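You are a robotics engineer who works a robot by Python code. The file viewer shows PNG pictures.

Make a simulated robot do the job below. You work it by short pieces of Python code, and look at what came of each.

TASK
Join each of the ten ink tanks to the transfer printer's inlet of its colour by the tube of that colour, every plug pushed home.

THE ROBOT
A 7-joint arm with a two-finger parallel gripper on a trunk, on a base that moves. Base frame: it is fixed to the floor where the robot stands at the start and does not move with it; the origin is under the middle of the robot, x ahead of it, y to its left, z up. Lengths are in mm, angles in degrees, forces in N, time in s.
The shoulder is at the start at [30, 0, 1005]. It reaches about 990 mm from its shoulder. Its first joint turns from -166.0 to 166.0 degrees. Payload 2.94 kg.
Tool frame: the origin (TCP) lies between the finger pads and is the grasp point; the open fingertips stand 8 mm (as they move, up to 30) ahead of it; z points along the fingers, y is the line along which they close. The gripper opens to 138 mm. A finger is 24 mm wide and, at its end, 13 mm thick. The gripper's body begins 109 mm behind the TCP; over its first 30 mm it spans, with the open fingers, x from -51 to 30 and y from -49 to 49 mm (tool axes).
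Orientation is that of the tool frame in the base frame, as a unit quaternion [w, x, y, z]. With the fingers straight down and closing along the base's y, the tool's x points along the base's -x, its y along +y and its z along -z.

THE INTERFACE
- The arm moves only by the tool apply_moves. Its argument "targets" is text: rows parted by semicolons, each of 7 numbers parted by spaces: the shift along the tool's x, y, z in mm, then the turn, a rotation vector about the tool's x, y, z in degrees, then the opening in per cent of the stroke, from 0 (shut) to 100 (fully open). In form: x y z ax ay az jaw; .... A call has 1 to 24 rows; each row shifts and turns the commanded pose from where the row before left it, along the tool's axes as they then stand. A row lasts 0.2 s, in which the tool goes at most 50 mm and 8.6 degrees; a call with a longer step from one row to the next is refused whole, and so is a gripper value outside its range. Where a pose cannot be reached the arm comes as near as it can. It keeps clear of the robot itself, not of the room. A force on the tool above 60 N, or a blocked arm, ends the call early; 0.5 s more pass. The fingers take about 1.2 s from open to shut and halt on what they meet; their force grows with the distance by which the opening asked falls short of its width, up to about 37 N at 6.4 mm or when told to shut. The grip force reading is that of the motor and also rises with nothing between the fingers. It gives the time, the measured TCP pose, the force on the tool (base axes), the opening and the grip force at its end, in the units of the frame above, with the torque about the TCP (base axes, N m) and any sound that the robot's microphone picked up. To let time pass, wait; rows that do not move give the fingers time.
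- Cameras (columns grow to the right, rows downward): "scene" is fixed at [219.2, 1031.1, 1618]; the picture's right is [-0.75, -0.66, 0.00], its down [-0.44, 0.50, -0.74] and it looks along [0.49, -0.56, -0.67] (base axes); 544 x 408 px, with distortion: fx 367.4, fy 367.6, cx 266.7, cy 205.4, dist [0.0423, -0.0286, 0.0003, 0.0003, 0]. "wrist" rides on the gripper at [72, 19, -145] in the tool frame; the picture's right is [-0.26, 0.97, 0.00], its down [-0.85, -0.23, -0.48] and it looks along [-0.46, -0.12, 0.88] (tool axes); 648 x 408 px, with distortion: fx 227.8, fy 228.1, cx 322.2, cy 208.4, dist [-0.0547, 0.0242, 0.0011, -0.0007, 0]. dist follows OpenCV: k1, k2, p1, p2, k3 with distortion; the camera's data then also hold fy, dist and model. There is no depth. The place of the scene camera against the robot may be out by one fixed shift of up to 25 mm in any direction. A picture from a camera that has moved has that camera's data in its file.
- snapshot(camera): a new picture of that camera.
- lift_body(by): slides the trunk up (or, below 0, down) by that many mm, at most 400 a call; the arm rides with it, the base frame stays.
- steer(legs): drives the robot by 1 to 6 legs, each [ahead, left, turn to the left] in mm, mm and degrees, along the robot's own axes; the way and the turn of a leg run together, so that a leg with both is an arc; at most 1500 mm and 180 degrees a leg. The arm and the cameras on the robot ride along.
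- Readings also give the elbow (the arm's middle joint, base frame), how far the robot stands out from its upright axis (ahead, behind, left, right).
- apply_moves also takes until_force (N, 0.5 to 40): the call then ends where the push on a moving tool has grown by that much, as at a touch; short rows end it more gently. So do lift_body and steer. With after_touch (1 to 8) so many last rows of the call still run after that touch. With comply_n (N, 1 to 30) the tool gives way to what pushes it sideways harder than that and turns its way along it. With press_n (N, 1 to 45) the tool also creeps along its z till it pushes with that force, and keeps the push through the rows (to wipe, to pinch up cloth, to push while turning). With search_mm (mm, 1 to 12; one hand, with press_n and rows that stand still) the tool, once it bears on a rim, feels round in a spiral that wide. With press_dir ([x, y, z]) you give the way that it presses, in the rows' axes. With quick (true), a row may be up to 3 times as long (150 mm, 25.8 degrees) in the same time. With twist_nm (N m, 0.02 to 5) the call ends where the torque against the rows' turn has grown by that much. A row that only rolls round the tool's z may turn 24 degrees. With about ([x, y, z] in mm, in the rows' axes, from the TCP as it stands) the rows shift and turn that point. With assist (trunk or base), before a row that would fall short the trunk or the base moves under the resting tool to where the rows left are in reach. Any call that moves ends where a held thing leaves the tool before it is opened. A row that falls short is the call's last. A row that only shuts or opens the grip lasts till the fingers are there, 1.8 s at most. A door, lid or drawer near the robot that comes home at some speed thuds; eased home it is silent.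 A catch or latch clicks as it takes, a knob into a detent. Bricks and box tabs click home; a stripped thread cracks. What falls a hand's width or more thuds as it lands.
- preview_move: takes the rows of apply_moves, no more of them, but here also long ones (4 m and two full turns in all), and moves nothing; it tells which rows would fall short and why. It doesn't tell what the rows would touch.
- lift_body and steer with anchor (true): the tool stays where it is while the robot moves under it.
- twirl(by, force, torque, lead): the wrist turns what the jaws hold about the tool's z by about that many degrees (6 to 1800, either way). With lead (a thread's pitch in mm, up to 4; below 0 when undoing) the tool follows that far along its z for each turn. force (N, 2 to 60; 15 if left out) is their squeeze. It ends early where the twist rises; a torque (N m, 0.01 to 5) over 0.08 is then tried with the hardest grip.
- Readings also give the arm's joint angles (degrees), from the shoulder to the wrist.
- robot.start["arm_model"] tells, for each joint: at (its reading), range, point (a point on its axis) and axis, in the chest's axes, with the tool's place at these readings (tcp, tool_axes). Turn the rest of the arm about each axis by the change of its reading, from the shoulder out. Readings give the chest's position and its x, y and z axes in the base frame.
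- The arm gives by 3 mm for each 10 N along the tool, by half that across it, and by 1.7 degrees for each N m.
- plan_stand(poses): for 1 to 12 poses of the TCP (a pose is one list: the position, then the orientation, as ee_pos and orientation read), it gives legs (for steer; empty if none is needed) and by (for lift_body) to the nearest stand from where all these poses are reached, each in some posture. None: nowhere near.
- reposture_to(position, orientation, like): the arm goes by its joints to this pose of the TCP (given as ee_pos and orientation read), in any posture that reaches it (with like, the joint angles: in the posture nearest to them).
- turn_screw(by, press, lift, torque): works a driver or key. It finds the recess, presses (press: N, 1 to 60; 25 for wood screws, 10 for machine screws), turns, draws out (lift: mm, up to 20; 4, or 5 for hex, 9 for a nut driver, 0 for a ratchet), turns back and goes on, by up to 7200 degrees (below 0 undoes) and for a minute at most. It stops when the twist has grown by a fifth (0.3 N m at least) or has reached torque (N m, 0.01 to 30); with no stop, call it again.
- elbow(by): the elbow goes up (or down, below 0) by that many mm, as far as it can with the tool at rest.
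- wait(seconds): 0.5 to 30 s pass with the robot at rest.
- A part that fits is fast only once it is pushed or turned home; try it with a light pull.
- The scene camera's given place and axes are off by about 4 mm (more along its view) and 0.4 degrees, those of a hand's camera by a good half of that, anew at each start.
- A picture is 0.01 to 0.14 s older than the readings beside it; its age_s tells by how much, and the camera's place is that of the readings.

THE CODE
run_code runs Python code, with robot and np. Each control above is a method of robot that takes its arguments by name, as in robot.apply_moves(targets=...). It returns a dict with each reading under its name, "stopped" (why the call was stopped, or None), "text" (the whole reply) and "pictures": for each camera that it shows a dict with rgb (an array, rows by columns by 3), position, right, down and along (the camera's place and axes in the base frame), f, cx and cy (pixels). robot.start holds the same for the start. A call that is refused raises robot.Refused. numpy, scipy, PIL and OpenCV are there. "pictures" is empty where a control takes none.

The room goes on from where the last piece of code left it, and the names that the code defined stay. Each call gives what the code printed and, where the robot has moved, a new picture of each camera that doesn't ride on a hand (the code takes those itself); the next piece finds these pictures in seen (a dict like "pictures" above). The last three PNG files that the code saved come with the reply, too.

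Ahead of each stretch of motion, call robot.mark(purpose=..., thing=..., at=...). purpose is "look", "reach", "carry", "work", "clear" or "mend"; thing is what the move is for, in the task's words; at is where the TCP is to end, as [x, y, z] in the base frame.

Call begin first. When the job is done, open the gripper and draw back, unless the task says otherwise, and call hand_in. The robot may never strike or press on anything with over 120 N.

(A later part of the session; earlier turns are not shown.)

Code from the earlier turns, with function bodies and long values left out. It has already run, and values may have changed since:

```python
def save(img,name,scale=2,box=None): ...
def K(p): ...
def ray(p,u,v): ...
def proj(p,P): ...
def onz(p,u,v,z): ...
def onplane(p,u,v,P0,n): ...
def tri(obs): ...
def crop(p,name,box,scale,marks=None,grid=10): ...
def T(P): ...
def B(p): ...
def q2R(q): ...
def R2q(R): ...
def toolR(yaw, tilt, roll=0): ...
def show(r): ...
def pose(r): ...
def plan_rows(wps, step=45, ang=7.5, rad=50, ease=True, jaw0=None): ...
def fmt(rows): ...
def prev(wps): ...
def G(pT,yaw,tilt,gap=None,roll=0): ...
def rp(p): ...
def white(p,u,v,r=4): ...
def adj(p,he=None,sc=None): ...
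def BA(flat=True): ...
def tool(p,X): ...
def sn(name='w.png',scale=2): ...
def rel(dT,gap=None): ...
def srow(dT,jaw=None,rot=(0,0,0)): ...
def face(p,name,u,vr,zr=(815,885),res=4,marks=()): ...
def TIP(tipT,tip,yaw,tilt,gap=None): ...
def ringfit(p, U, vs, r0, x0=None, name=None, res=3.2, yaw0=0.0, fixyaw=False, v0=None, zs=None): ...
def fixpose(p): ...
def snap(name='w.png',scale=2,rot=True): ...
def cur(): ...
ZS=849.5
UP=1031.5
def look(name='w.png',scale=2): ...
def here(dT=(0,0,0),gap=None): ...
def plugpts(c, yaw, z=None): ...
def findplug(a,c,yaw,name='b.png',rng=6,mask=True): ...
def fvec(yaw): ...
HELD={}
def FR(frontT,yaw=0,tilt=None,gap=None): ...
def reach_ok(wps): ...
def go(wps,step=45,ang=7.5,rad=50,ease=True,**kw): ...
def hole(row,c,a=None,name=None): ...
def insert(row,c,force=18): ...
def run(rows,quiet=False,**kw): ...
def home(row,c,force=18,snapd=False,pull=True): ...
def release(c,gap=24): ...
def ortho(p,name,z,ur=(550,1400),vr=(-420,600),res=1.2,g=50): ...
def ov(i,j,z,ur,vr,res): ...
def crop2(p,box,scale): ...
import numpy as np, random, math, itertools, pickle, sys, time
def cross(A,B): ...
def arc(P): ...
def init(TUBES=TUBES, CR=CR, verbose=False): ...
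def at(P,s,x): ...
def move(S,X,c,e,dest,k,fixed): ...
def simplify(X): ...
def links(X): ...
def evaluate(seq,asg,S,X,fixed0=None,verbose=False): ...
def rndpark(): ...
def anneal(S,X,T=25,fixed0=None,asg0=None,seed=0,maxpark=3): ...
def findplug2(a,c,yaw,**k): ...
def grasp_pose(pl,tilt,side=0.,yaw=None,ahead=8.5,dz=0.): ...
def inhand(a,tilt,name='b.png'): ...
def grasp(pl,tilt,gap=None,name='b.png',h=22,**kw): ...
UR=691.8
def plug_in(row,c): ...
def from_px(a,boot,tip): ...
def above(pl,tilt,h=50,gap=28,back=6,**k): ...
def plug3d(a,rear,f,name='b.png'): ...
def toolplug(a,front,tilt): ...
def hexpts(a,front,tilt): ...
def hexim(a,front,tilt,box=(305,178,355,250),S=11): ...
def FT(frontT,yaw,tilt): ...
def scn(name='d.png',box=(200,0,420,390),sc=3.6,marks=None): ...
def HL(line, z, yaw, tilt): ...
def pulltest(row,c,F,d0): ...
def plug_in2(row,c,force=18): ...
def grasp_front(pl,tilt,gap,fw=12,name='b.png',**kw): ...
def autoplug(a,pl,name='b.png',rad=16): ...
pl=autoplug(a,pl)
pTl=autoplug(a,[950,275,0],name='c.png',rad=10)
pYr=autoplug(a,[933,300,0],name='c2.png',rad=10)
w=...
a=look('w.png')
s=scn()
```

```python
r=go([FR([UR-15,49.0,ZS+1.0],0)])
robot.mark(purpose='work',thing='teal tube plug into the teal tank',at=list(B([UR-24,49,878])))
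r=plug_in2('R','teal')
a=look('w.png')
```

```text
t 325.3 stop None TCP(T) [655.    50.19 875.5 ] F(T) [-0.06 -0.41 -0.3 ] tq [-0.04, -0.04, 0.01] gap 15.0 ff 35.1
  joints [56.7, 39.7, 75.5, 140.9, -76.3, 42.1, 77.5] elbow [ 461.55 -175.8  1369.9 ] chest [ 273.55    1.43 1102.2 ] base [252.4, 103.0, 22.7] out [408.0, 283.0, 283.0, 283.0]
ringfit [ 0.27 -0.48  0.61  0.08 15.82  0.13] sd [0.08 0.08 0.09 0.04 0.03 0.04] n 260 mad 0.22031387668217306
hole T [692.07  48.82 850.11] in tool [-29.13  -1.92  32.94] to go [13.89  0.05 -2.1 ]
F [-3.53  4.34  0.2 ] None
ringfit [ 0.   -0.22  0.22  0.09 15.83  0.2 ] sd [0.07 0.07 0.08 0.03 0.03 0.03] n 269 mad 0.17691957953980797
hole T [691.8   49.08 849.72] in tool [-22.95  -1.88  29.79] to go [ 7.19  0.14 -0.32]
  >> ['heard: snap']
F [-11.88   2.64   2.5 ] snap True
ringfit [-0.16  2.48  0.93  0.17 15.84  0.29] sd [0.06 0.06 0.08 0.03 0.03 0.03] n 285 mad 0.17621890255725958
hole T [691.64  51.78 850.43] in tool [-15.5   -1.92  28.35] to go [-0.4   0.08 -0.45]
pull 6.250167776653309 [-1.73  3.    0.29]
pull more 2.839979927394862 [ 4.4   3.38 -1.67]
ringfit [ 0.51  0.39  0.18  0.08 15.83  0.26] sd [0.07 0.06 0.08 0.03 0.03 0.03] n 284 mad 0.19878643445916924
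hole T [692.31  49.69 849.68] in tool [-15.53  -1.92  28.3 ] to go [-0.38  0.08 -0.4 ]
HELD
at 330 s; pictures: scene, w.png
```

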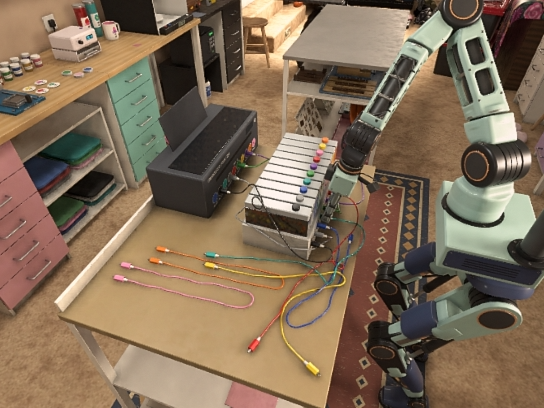

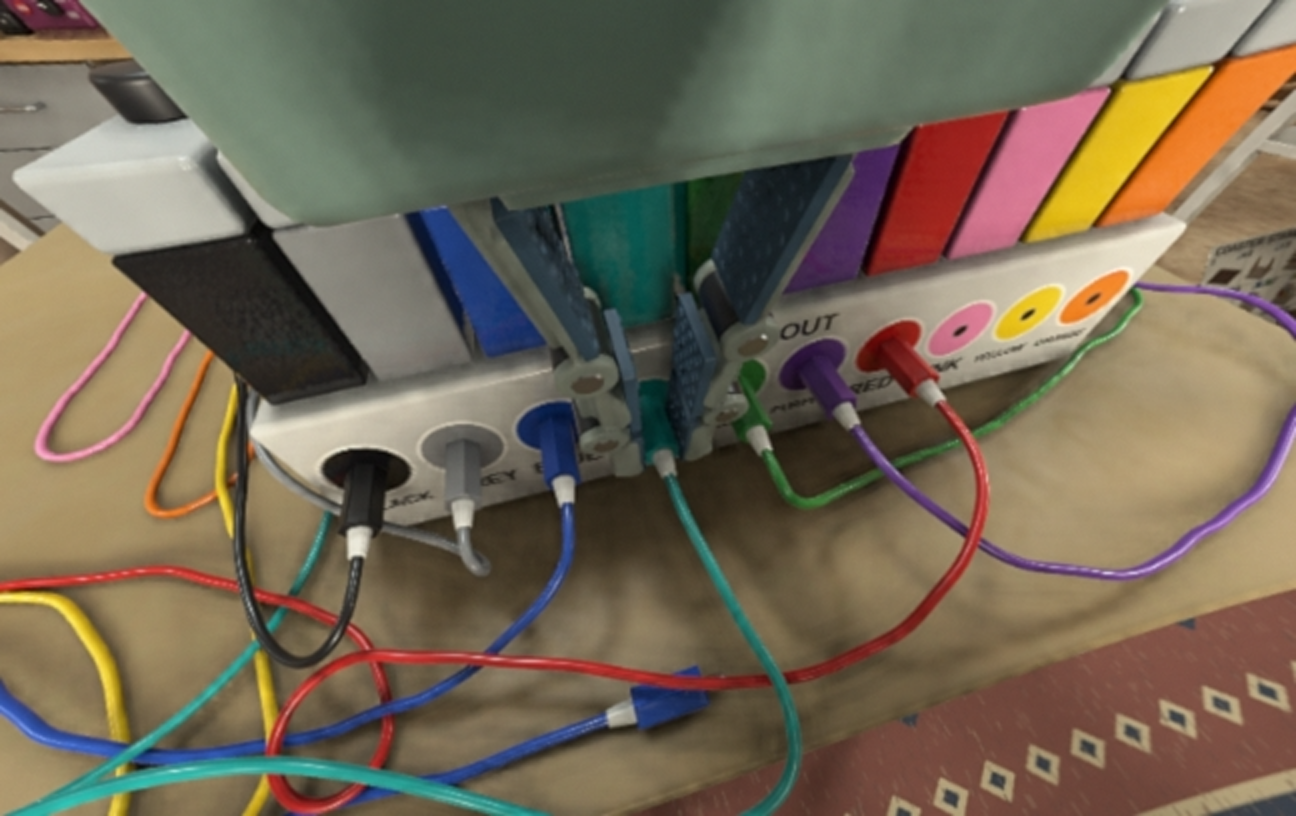

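```python
s=scn()
crop(s,'s.png',(230,310,290,365),12)
print(from_px(s,(258.5,338.5),(248.8,351.5)))
print(from_px(s,(215.5,255.2),(204.5,253.3)))
```

```text
from px [742.62 469.43] 74.52135666845521 len 38.17421496538114
[742.62 469.43  74.52]
from px [950.45 265.99] 6.367868903354518 len 33.387019290464785
[950.45 265.99   6.37]
at 330 s; pictures: d.png, s.png
```

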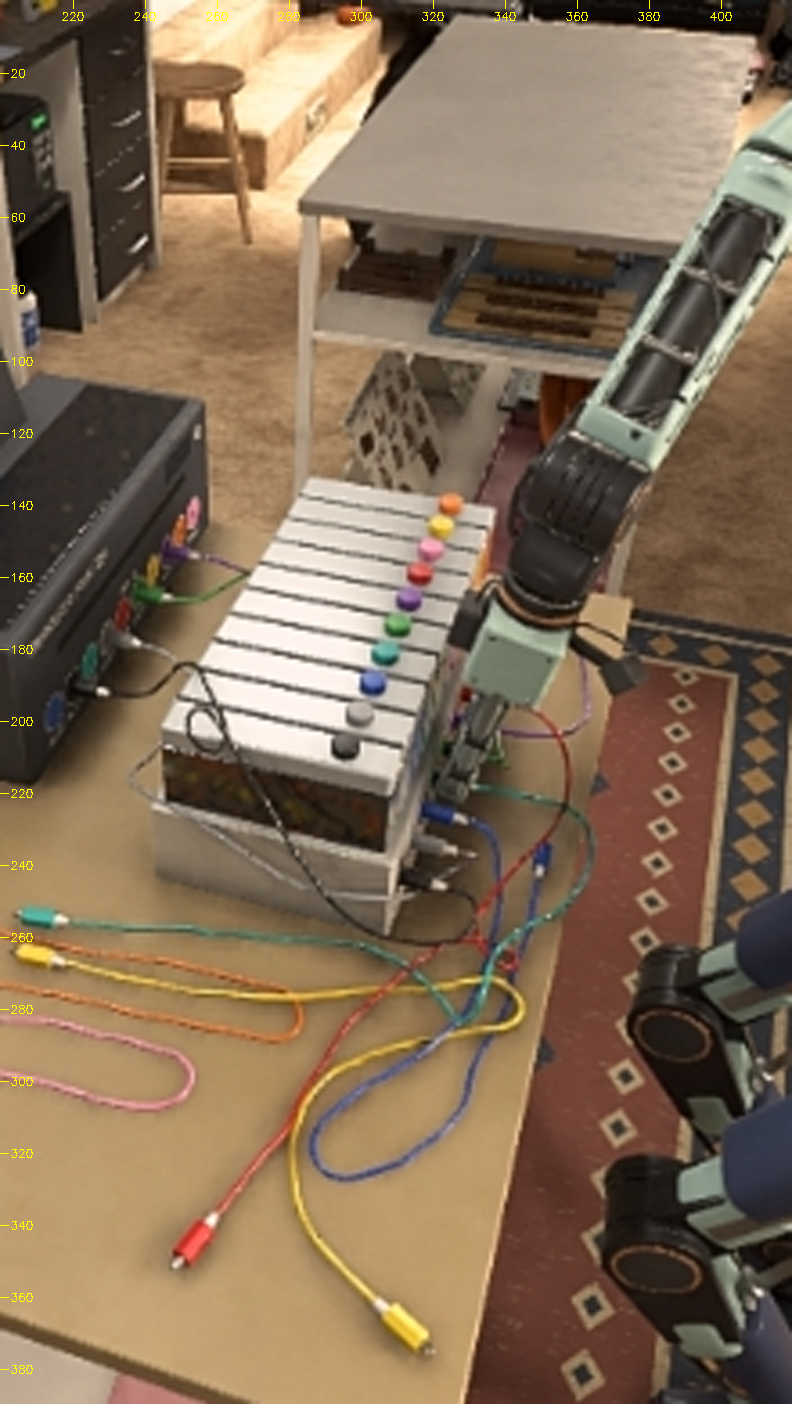

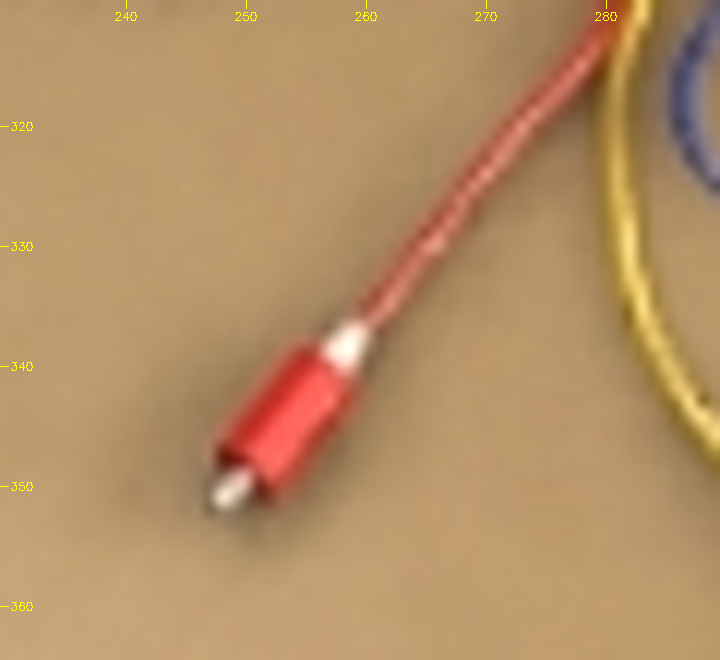

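```python
release('teal')
pl=np.array([742.6,469.4,74.])
robot.mark(purpose='reach',thing='red tube, loose plug',at=list(B([745,478,835])))
w=[here((-6,0,50),24),G([655,100,985],10,10,25),G([700,330,965],50,12,26),above(pl,12,h=40,gap=26)]
r=go(w)
a=look('w.png')
pl=autoplug(a,pl); print(pl)
```

```text
t 334.8 stop None TCP(T) [737.8  463.36 869.1 ] F(T) [-0.26  0.97 -0.7 ] tq [-0.01, 0.0, 0.0] gap 25.1 ff 0.1
  joints [-6.7, 70.2, 70.1, 80.4, -67.8, 63.4, 7.6] elbow [ 639.61   75.39 1214.5 ] chest [ 272.25    1.41 1102.1 ] base [252.3, 103.0, 22.7] out [518.0, 283.0, 485.0, 283.0]
boot [742.32 464.89 807.3 ] yaw 71.0
plug rear [744.28 468.89  72.5 ] score 3.56
[744.28 468.89  72.5 ]
at 335 s; pictures: scene, w.png, b.png
```

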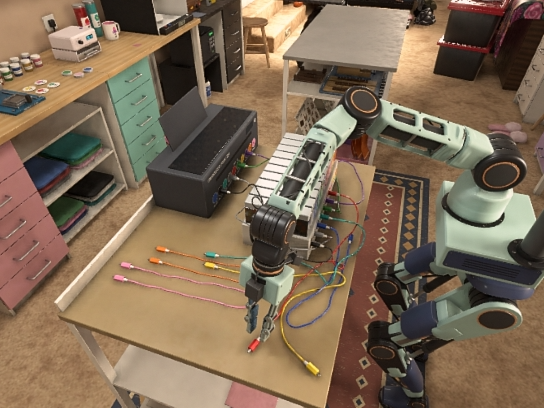

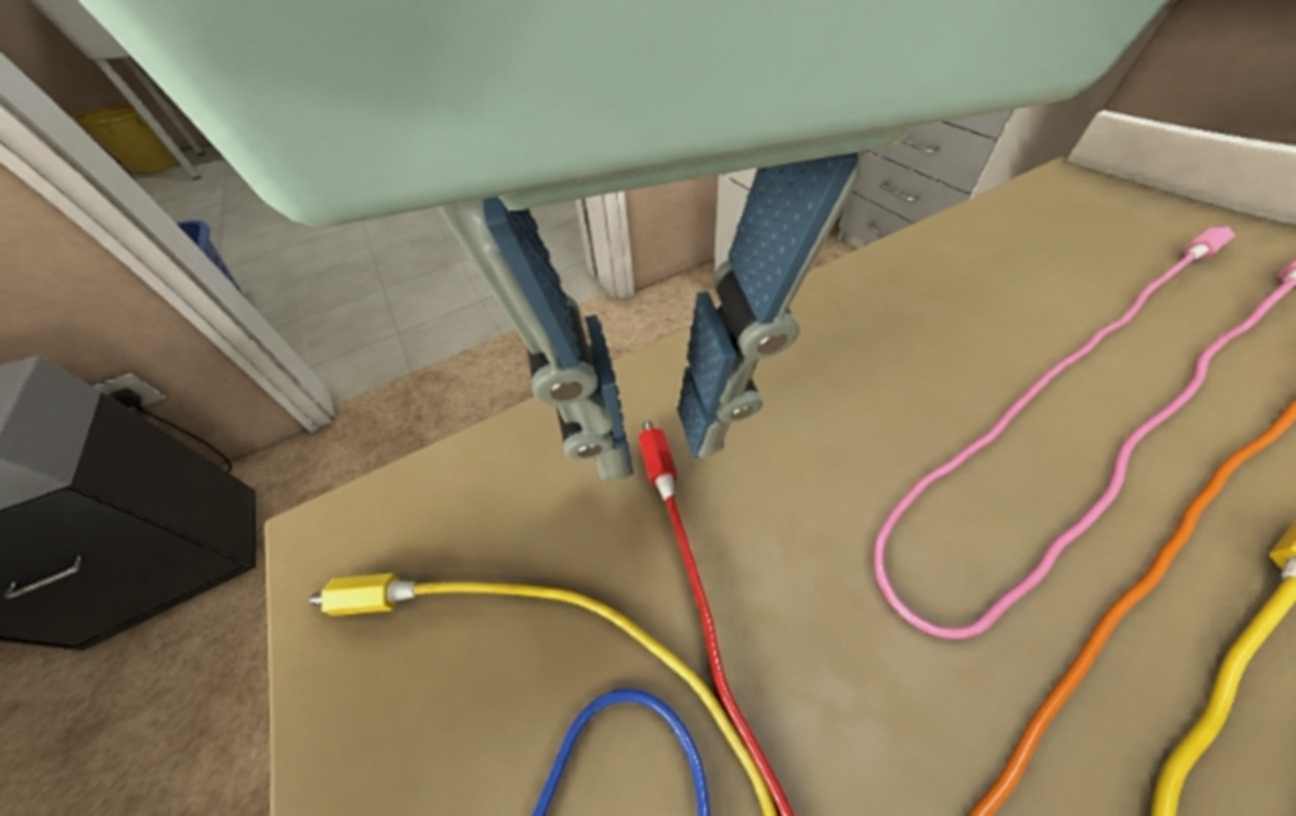

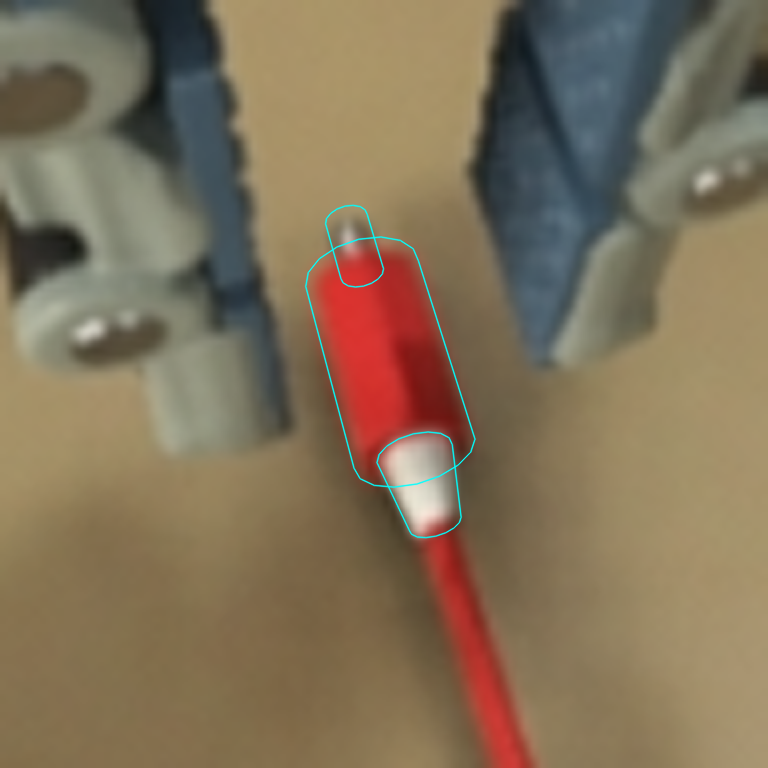

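```python
r=grasp(pl,8,gap=26,dz=-1.0)
print(HELD)
if 12<r['gap' if 'gap' in r else 'opening']<19 if isinstance(r,dict) and ('gap' in r or 'opening' in r) else True:
    robot.mark(purpose='carry',thing='red tube, loose plug, off the teal and yellow tubes',at=list(B([960,226,832])))
    w=[FR([755,490,860],70),FR([790,410,975],42),FR([890,290,985],8),FR([975,236,880],-6),FR([982,223,835],-8),FR(np.array([956,226,807.5])+fvec(-8)*27,-8)]
    r=go(w,rad=40)
    a=look('w.png')
    s=scn(); crop(s,'s.png',(190,190,370,330),5)
```

```text
t 336.5 stop None TCP(T) [742.75 473.22 833.3 ] F(T) [ 0.39 -0.37 -0.1 ] tq [0.05, -0.02, -0.02] gap 14.8 ff 36.9
  joints [-11.7, 74.3, 67.6, 73.5, -68.7, 66.1, 7.7] elbow [ 636.07  107.99 1186.2 ] chest [ 272.65    2.12 1101.3 ] base [252.4, 103.0, 22.7] out [524.0, 283.0, 502.0, 283.0]
grasp err [-2.26 -0.46  2.63]
plug rear [742.78 469.32  66.16] score 3.38
front in tool [-19.06  -2.36  30.86] yaw diff -6.0
{'tilt': 8, 'front': array([-19.06,  -2.  ,  30.86])}
t 340.2 stop None TCP(T) [962.36 226.06 834.8 ] F(T) [-1.37 -0.2   0.3 ] tq [-0.03, -0.01, -0.04] gap 15.0 ff 36.8
  joints [2.0, 73.5, 54.8, 54.4, -61.7, 68.5, 52.7] elbow [ 654.64   22.61 1185.8 ] chest [ 272.65    1.58 1101.7 ] base [252.4, 103.0, 22.7] out [728.0, 283.0, 283.0, 283.0]
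at 340 s; pictures: scene, w.png, d.png, s.png
```

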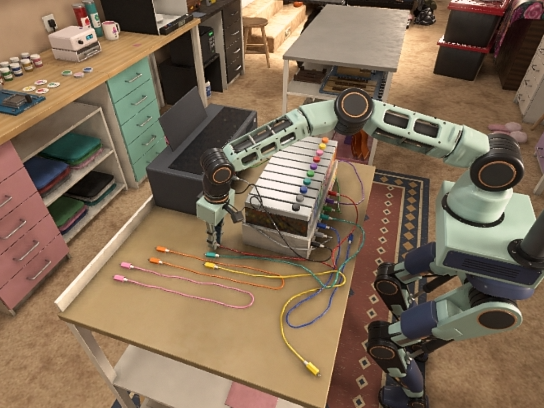

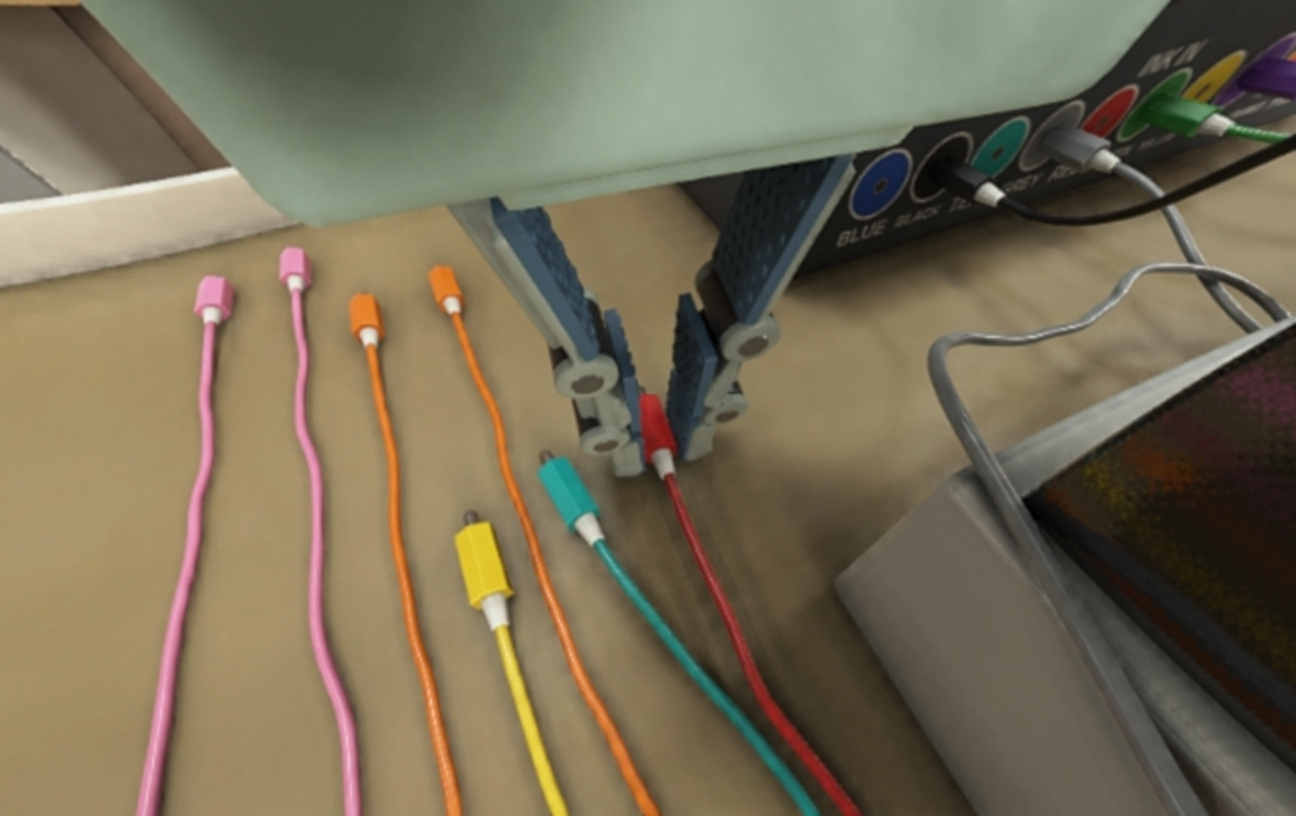

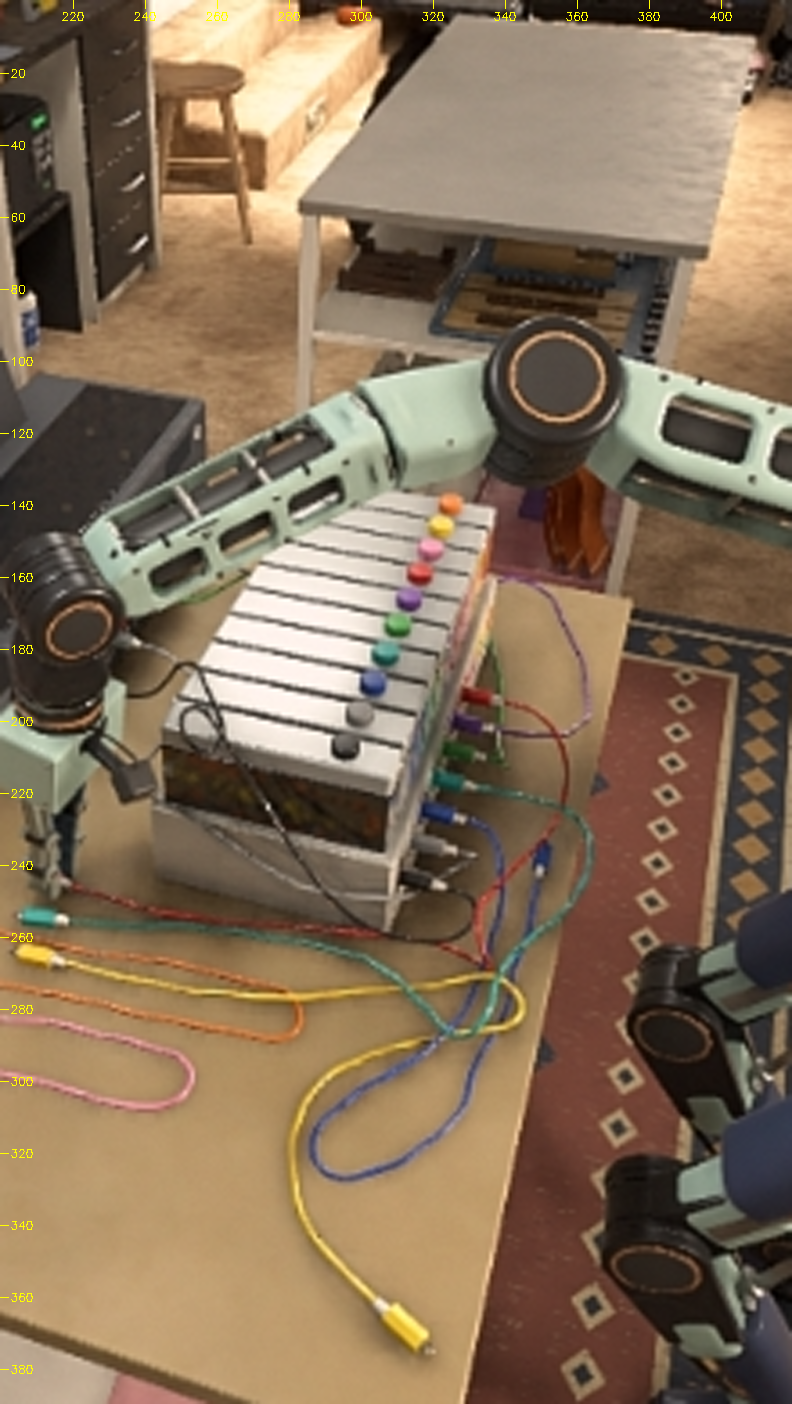

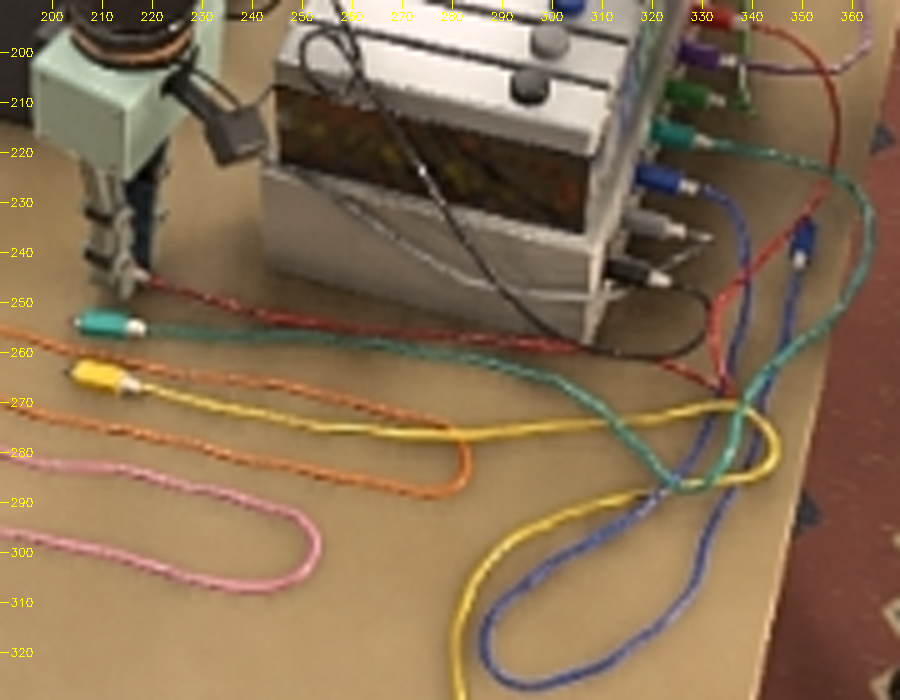

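```python
pl=autoplug(a,[950,265,8],name='c.png',rad=10); print(pl)
release('red')
robot.mark(purpose='reach',thing='teal tube, loose plug',at=list(B([954,266,832])))
r=go([here((0,0,24),24),above(pl,12,h=26,gap=24,back=2)],rad=12)
a=look('w.png')
pl=autoplug(a,pl,name='c.png',rad=10); print(pl)
```

```text
boot [941.57 262.16 807.3 ] yaw 8.0
plug rear [946.28 262.78  10.25] score 4.18
[946.28 262.78  10.25]
t 342.1 stop None TCP(T) [942.78 263.3  859.5 ] F(T) [-0.24 -0.33  0.3 ] tq [0.01, -0.02, 0.01] gap 23.8 ff 0.1
  joints [3.8, 69.8, 58.3, 64.1, -65.3, 64.2, 43.1] elbow [ 648.5    12.48 1210.6 ] chest [ 273.32    2.17 1103.  ] base [252.4, 103.0, 22.7] out [701.0, 283.0, 303.0, 283.0]
boot [942.5  261.59 807.3 ] yaw 10.25
plug rear [946.43 262.14  10.25] score 4.00
[946.43 262.14  10.25]
at 342 s; pictures: scene, w.png, c.png
```

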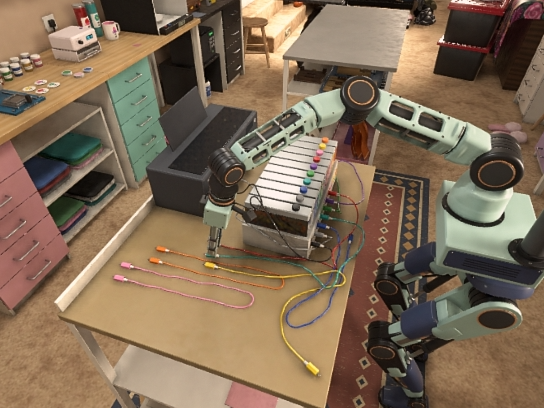

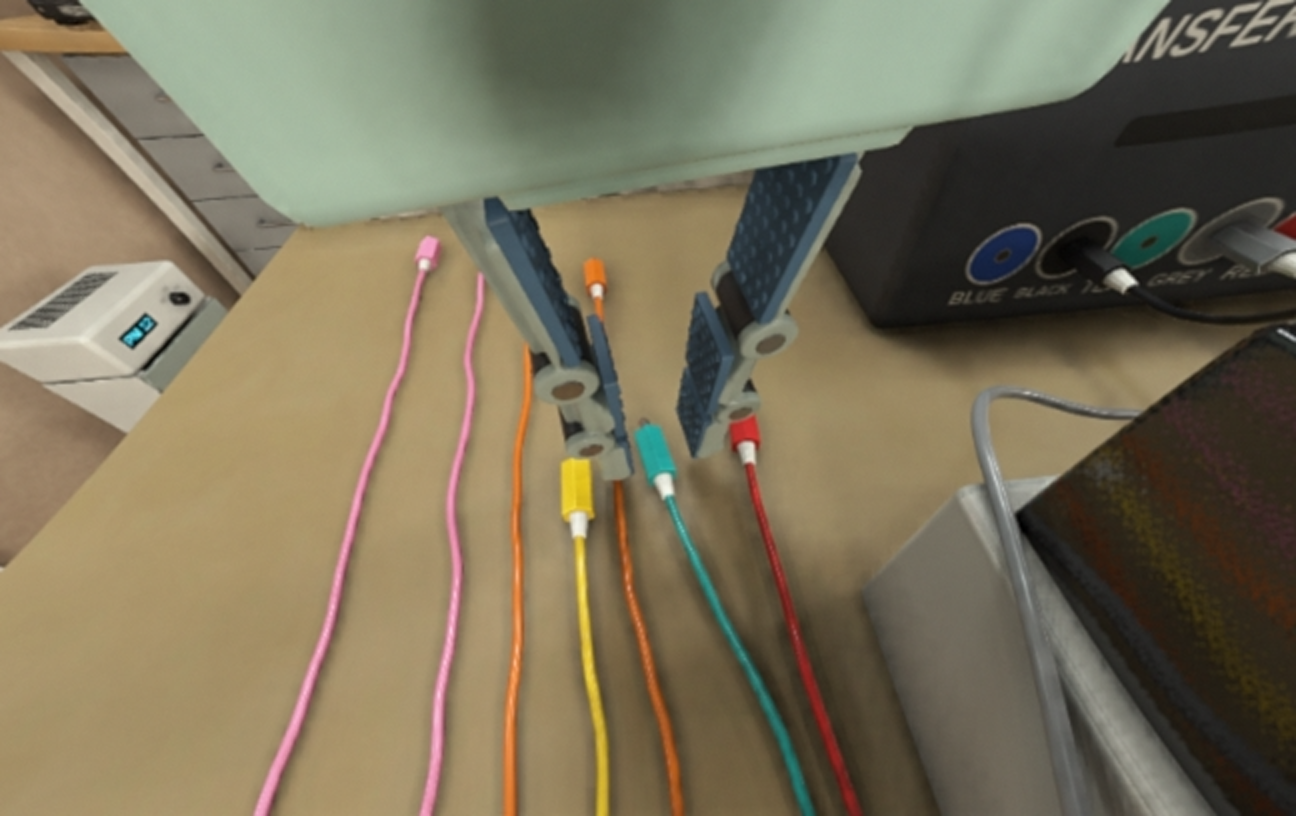

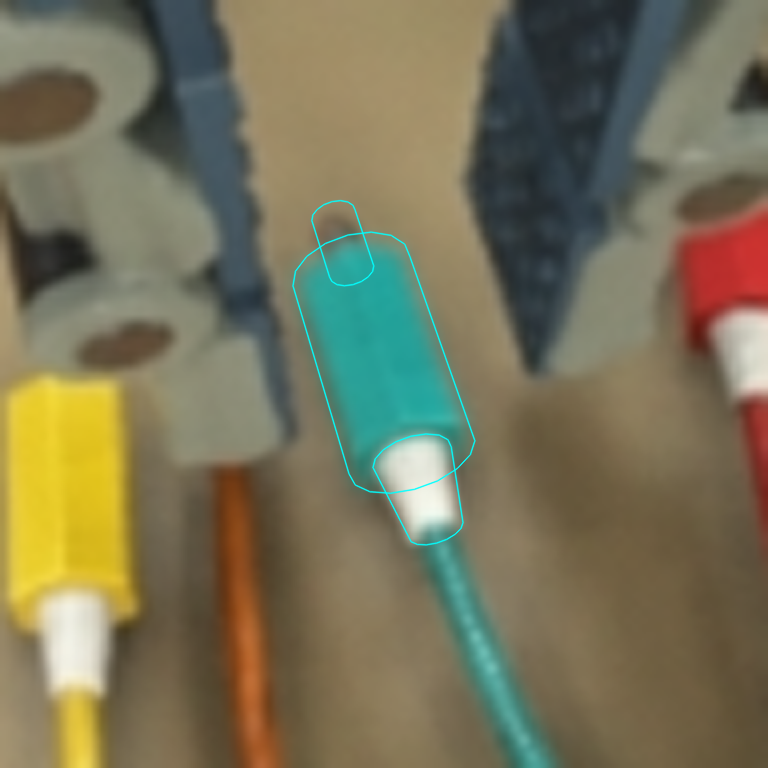

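```python
r=grasp(pl,12,gap=23,dz=1.8)
print(HELD)
a=look('w.png')
```

```text
t 343.8 stop None TCP(T) [946.6  265.53 839.5 ] F(T) [-1.99  0.16  6.9 ] tq [-0.02, 0.08, -0.02] gap 0.3 ff 31.1
  joints [3.1, 71.8, 57.0, 62.8, -65.6, 62.7, 42.1] elbow [ 649.8    14.65 1198.7 ] chest [ 272.7     1.99 1103.2 ] base [252.3, 103.0, 22.7] out [705.0, 283.0, 302.0, 283.0]
grasp err [0.75 0.37 5.28]
plug rear [949.47 260.12  -6.62] score 0.87
front in tool [-18.9   -4.49  38.6 ] yaw diff -17.25
{'tilt': 12, 'front': array([-18.9,  -2. ,  38.6])}
at 344 s; pictures: scene, b.png, w.png
```

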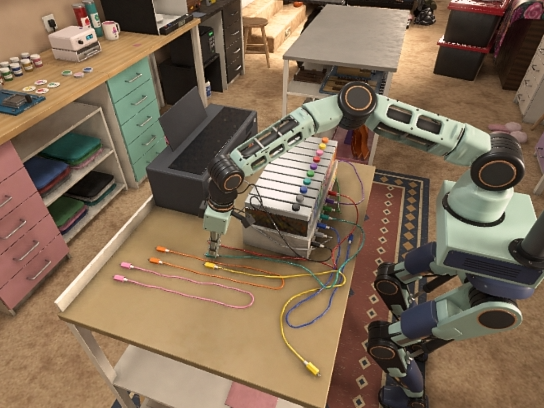

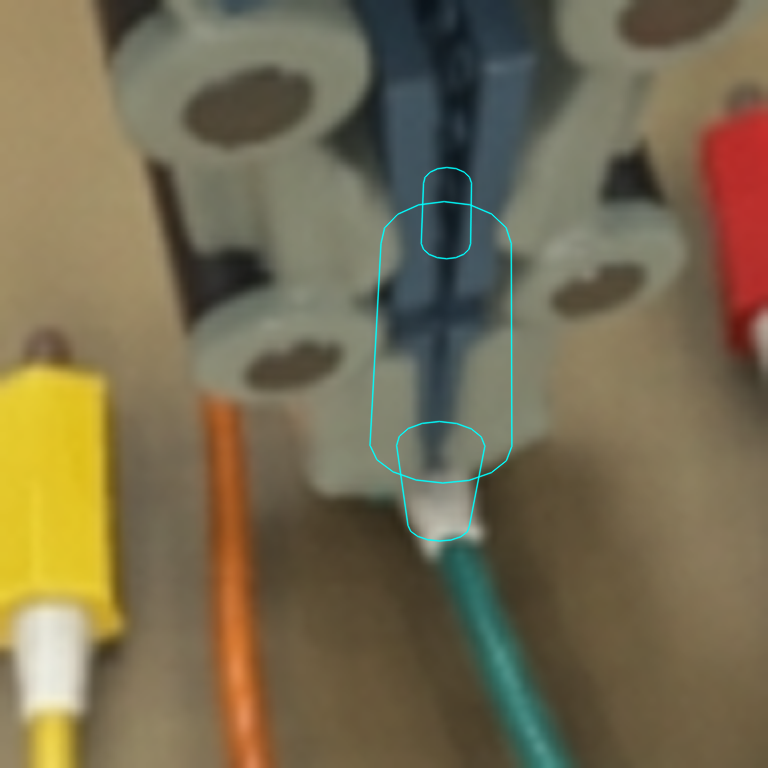

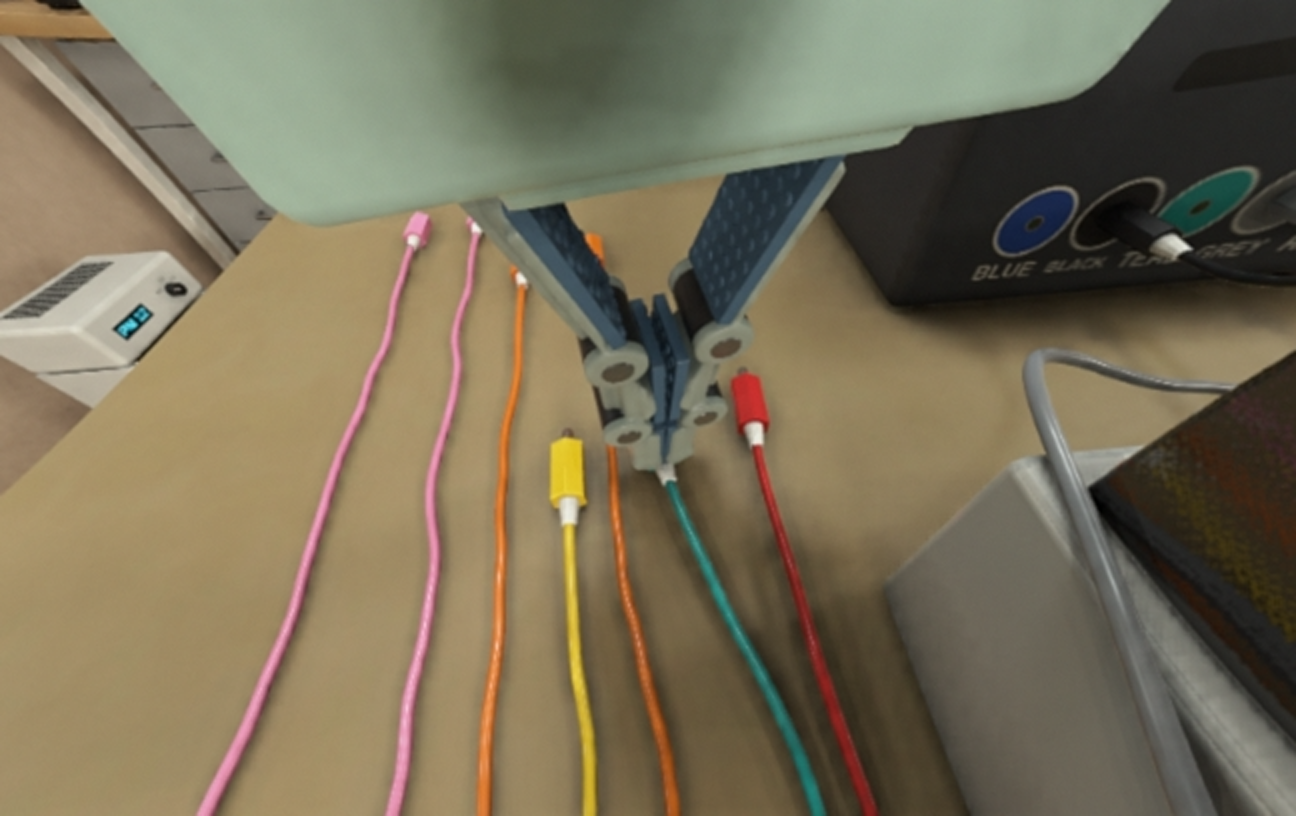

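```python
robot.mark(purpose='mend',thing='teal tube, loose plug',at=list(B([950,265,832])))
r=go([here((0,0,4),23),here((0,0,8),23)],rad=2)
r=run(['0 0 0 0 0 0 %.1f'%(23/138*100)]) if False else r
a=look('w.png')
pl=autoplug(a,pl,name='c.png',rad=10); print(pl)
for sd in (0,2):
    g=grasp_pose(pl,12,side=sd); print(sd,g, T(g[0]) if len(g)>0 else None)
print(T(onz(a,(307,240),801)) if True else '')
```

```text
t 344.6 stop None TCP(T) [947.74 263.56 842.9 ] F(T) [-0.33  0.24  0.2 ] tq [0.03, 0.02, 0.02] gap 22.8 ff 0.1
  joints [3.2, 71.3, 57.1, 63.1, -65.3, 62.7, 42.1] elbow [ 653.27   17.88 1201.6 ] chest [ 273.5    2.1 1103. ] base [252.4, 103.0, 22.7] out [705.0, 283.0, 302.0, 283.0]
boot [941.2  260.65 807.3 ] yaw 11.25
plug rear [945.36 261.53  12.  ] score 4.05
[945.36 261.53  12.  ]
0 (array([779.83, 599.66, 833.33]), array([[-0.81, -0.56,  0.17],
       [-0.55,  0.83,  0.12],
       [-0.21,  0.  , -0.98]])) [947.68 263.86 833.33]
2 (array([778.71, 601.32, 833.33]), array([[-0.81, -0.56,  0.17],
       [-0.55,  0.83,  0.12],
       [-0.21,  0.  , -0.98]])) [947.26 265.82 833.33]
Traceback (most recent call last):
  File "code152", line 8, in <module>
    print(T(onz(a,(307,240),801)) if True else '')
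            ~~~^^^^^^^^^^^^^^^^^
TypeError: onz() missing 1 required positional argument: 'z'
at 345 s; pictures: scene, w.png, c.png
```

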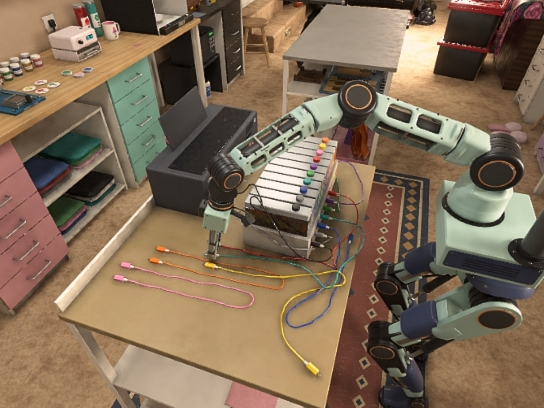

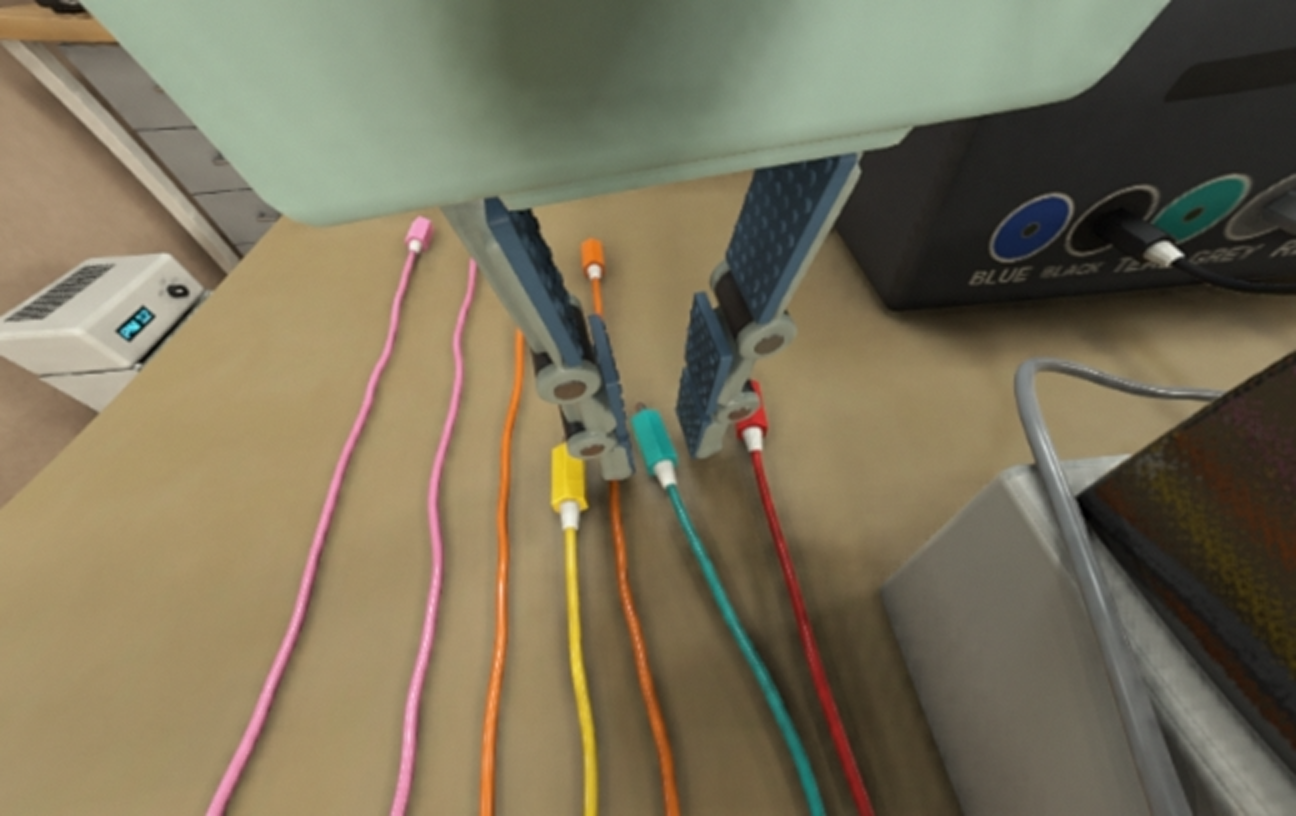

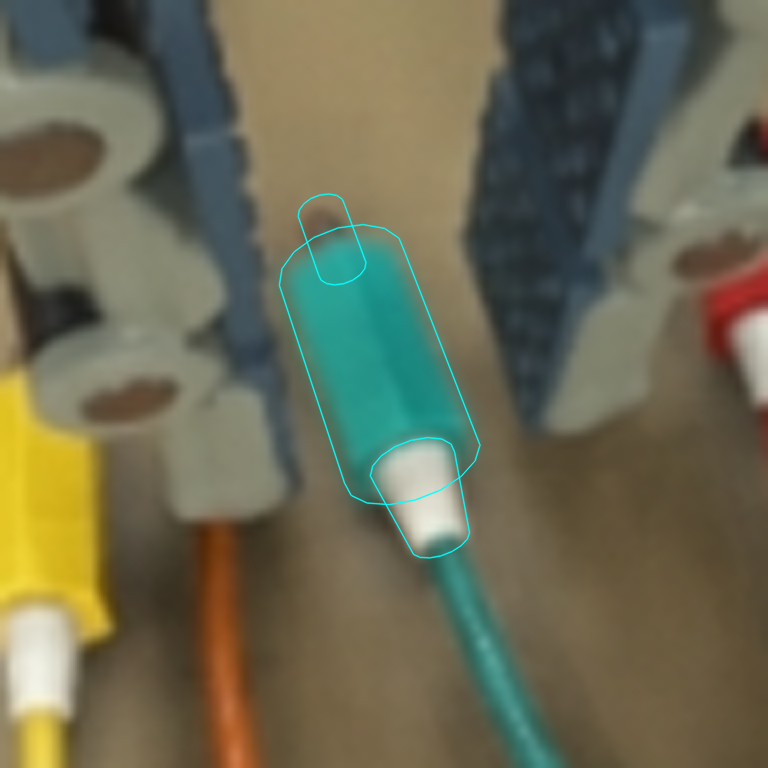

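```python
r=grasp(pl,12,gap=22.8,dz=-1.0,side=-1.2,h=8)
print(HELD)
a=look('w.png')
```

```text
t 345.5 stop None TCP(T) [948.33 261.81 834.2 ] F(T) [-0.07  0.35  1.6 ] tq [0.0, 0.01, 0.03] gap 13.7 ff 37.0
  joints [3.8, 71.9, 56.9, 63.7, -65.5, 61.3, 40.9] elbow [ 652.17   11.43 1196.3 ] chest [ 273.28    2.08 1103.  ] base [252.4, 103.0, 22.7] out [705.0, 283.0, 300.0, 283.0]
grasp err [1.28 0.03 1.93]
plug rear [947.08 260.37  13.4 ] score 3.00
front in tool [-17.87  -1.99  32.07] yaw diff 1.5
{'tilt': 12, 'front': array([-17.87,  -2.  ,  32.07])}
at 346 s; pictures: scene, b.png, w.png
```

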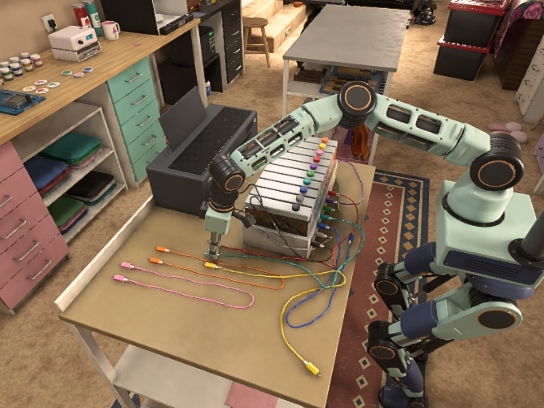

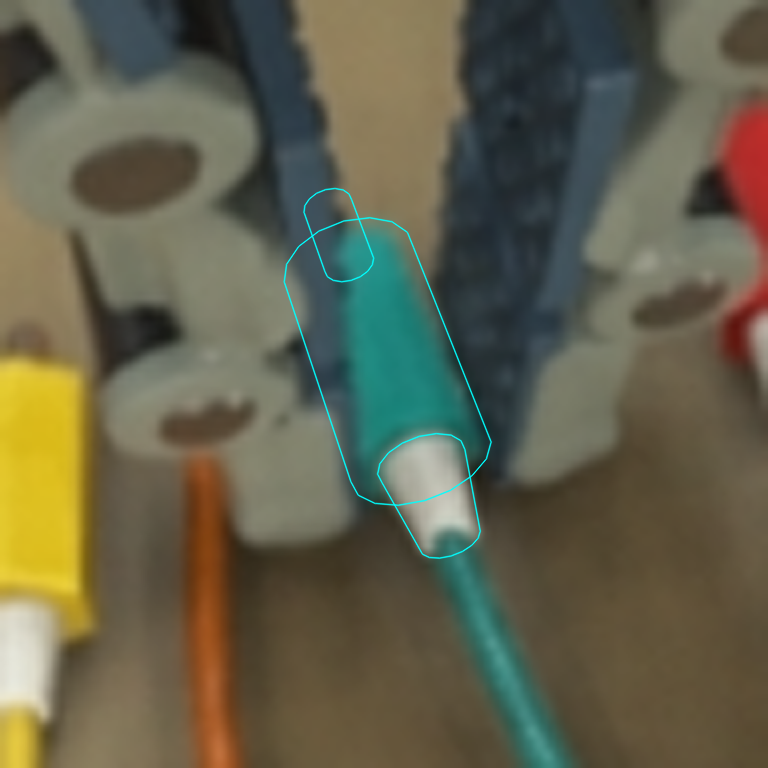

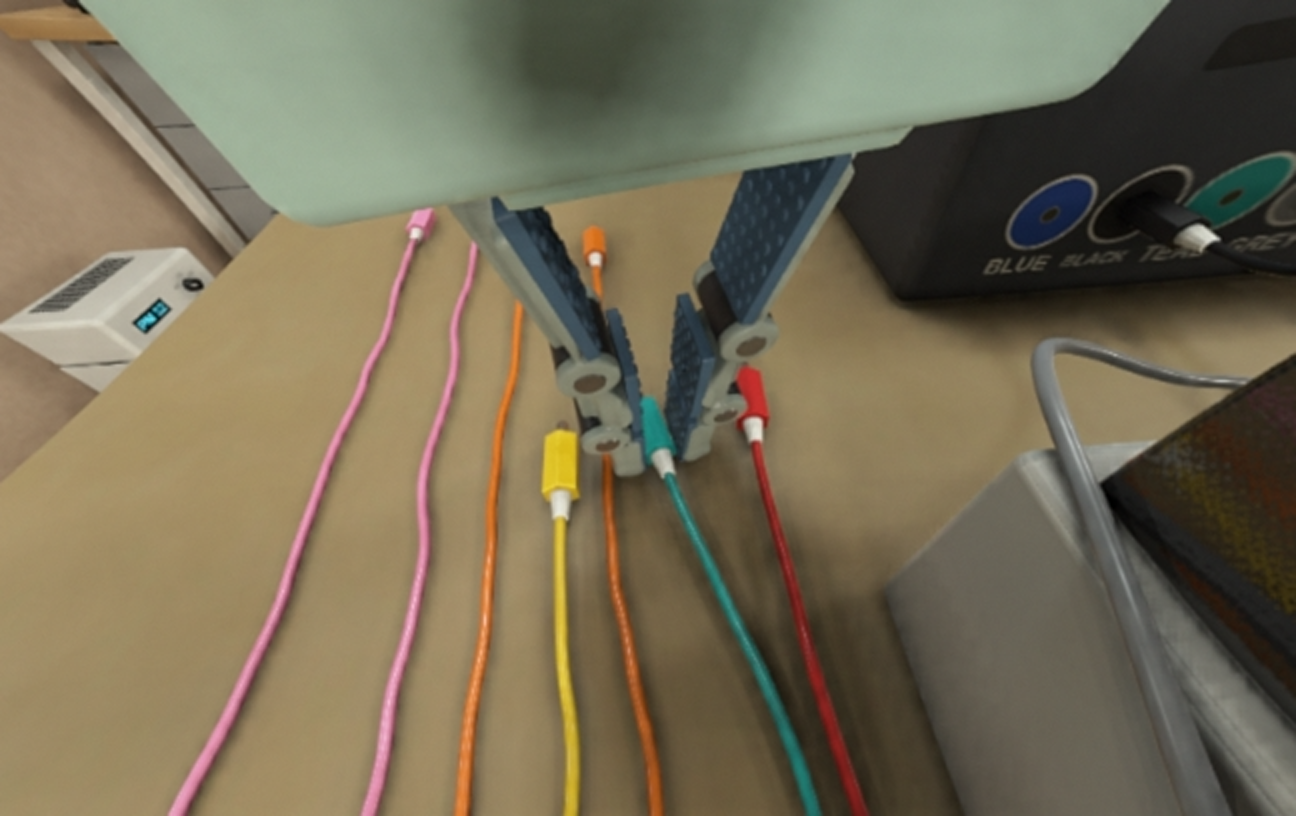

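```python
robot.mark(purpose='carry',thing='teal tube plug to the printer',at=list(B([UP-40,-3,905])))
w=[FT([972,268,865],12,12),FT([900,290,1030],8,15),HL([640,268],1180,0,30),HL([595,190],1250,0,38),HL([590,60],1290,0,42),FT([830,25,1365],0,50),FT([975,10,1360],0,55)]
r=go(w,rad=50)
a=look('w.png')
s=scn(); crop(s,'s.png',(190,60,400,330),4)
```

```text
t 353.3 stop None TCP(T) [ 934.06   11.32 1364.  ] F(T) [ 0.41 -0.6  -0.8 ] tq [-0.05, -0.02, 0.01] gap 13.7 ff 36.6
  joints [-52.8, 8.1, -59.8, 80.9, 14.1, 40.3, -8.5] elbow [ 368.47   42.03 1456.7 ] chest [ 273.43    1.91 1101.7 ] base [252.4, 103.0, 22.7] out [692.0, 283.0, 283.0, 283.0]
at 353 s; pictures: scene, w.png, d.png, s.png
```

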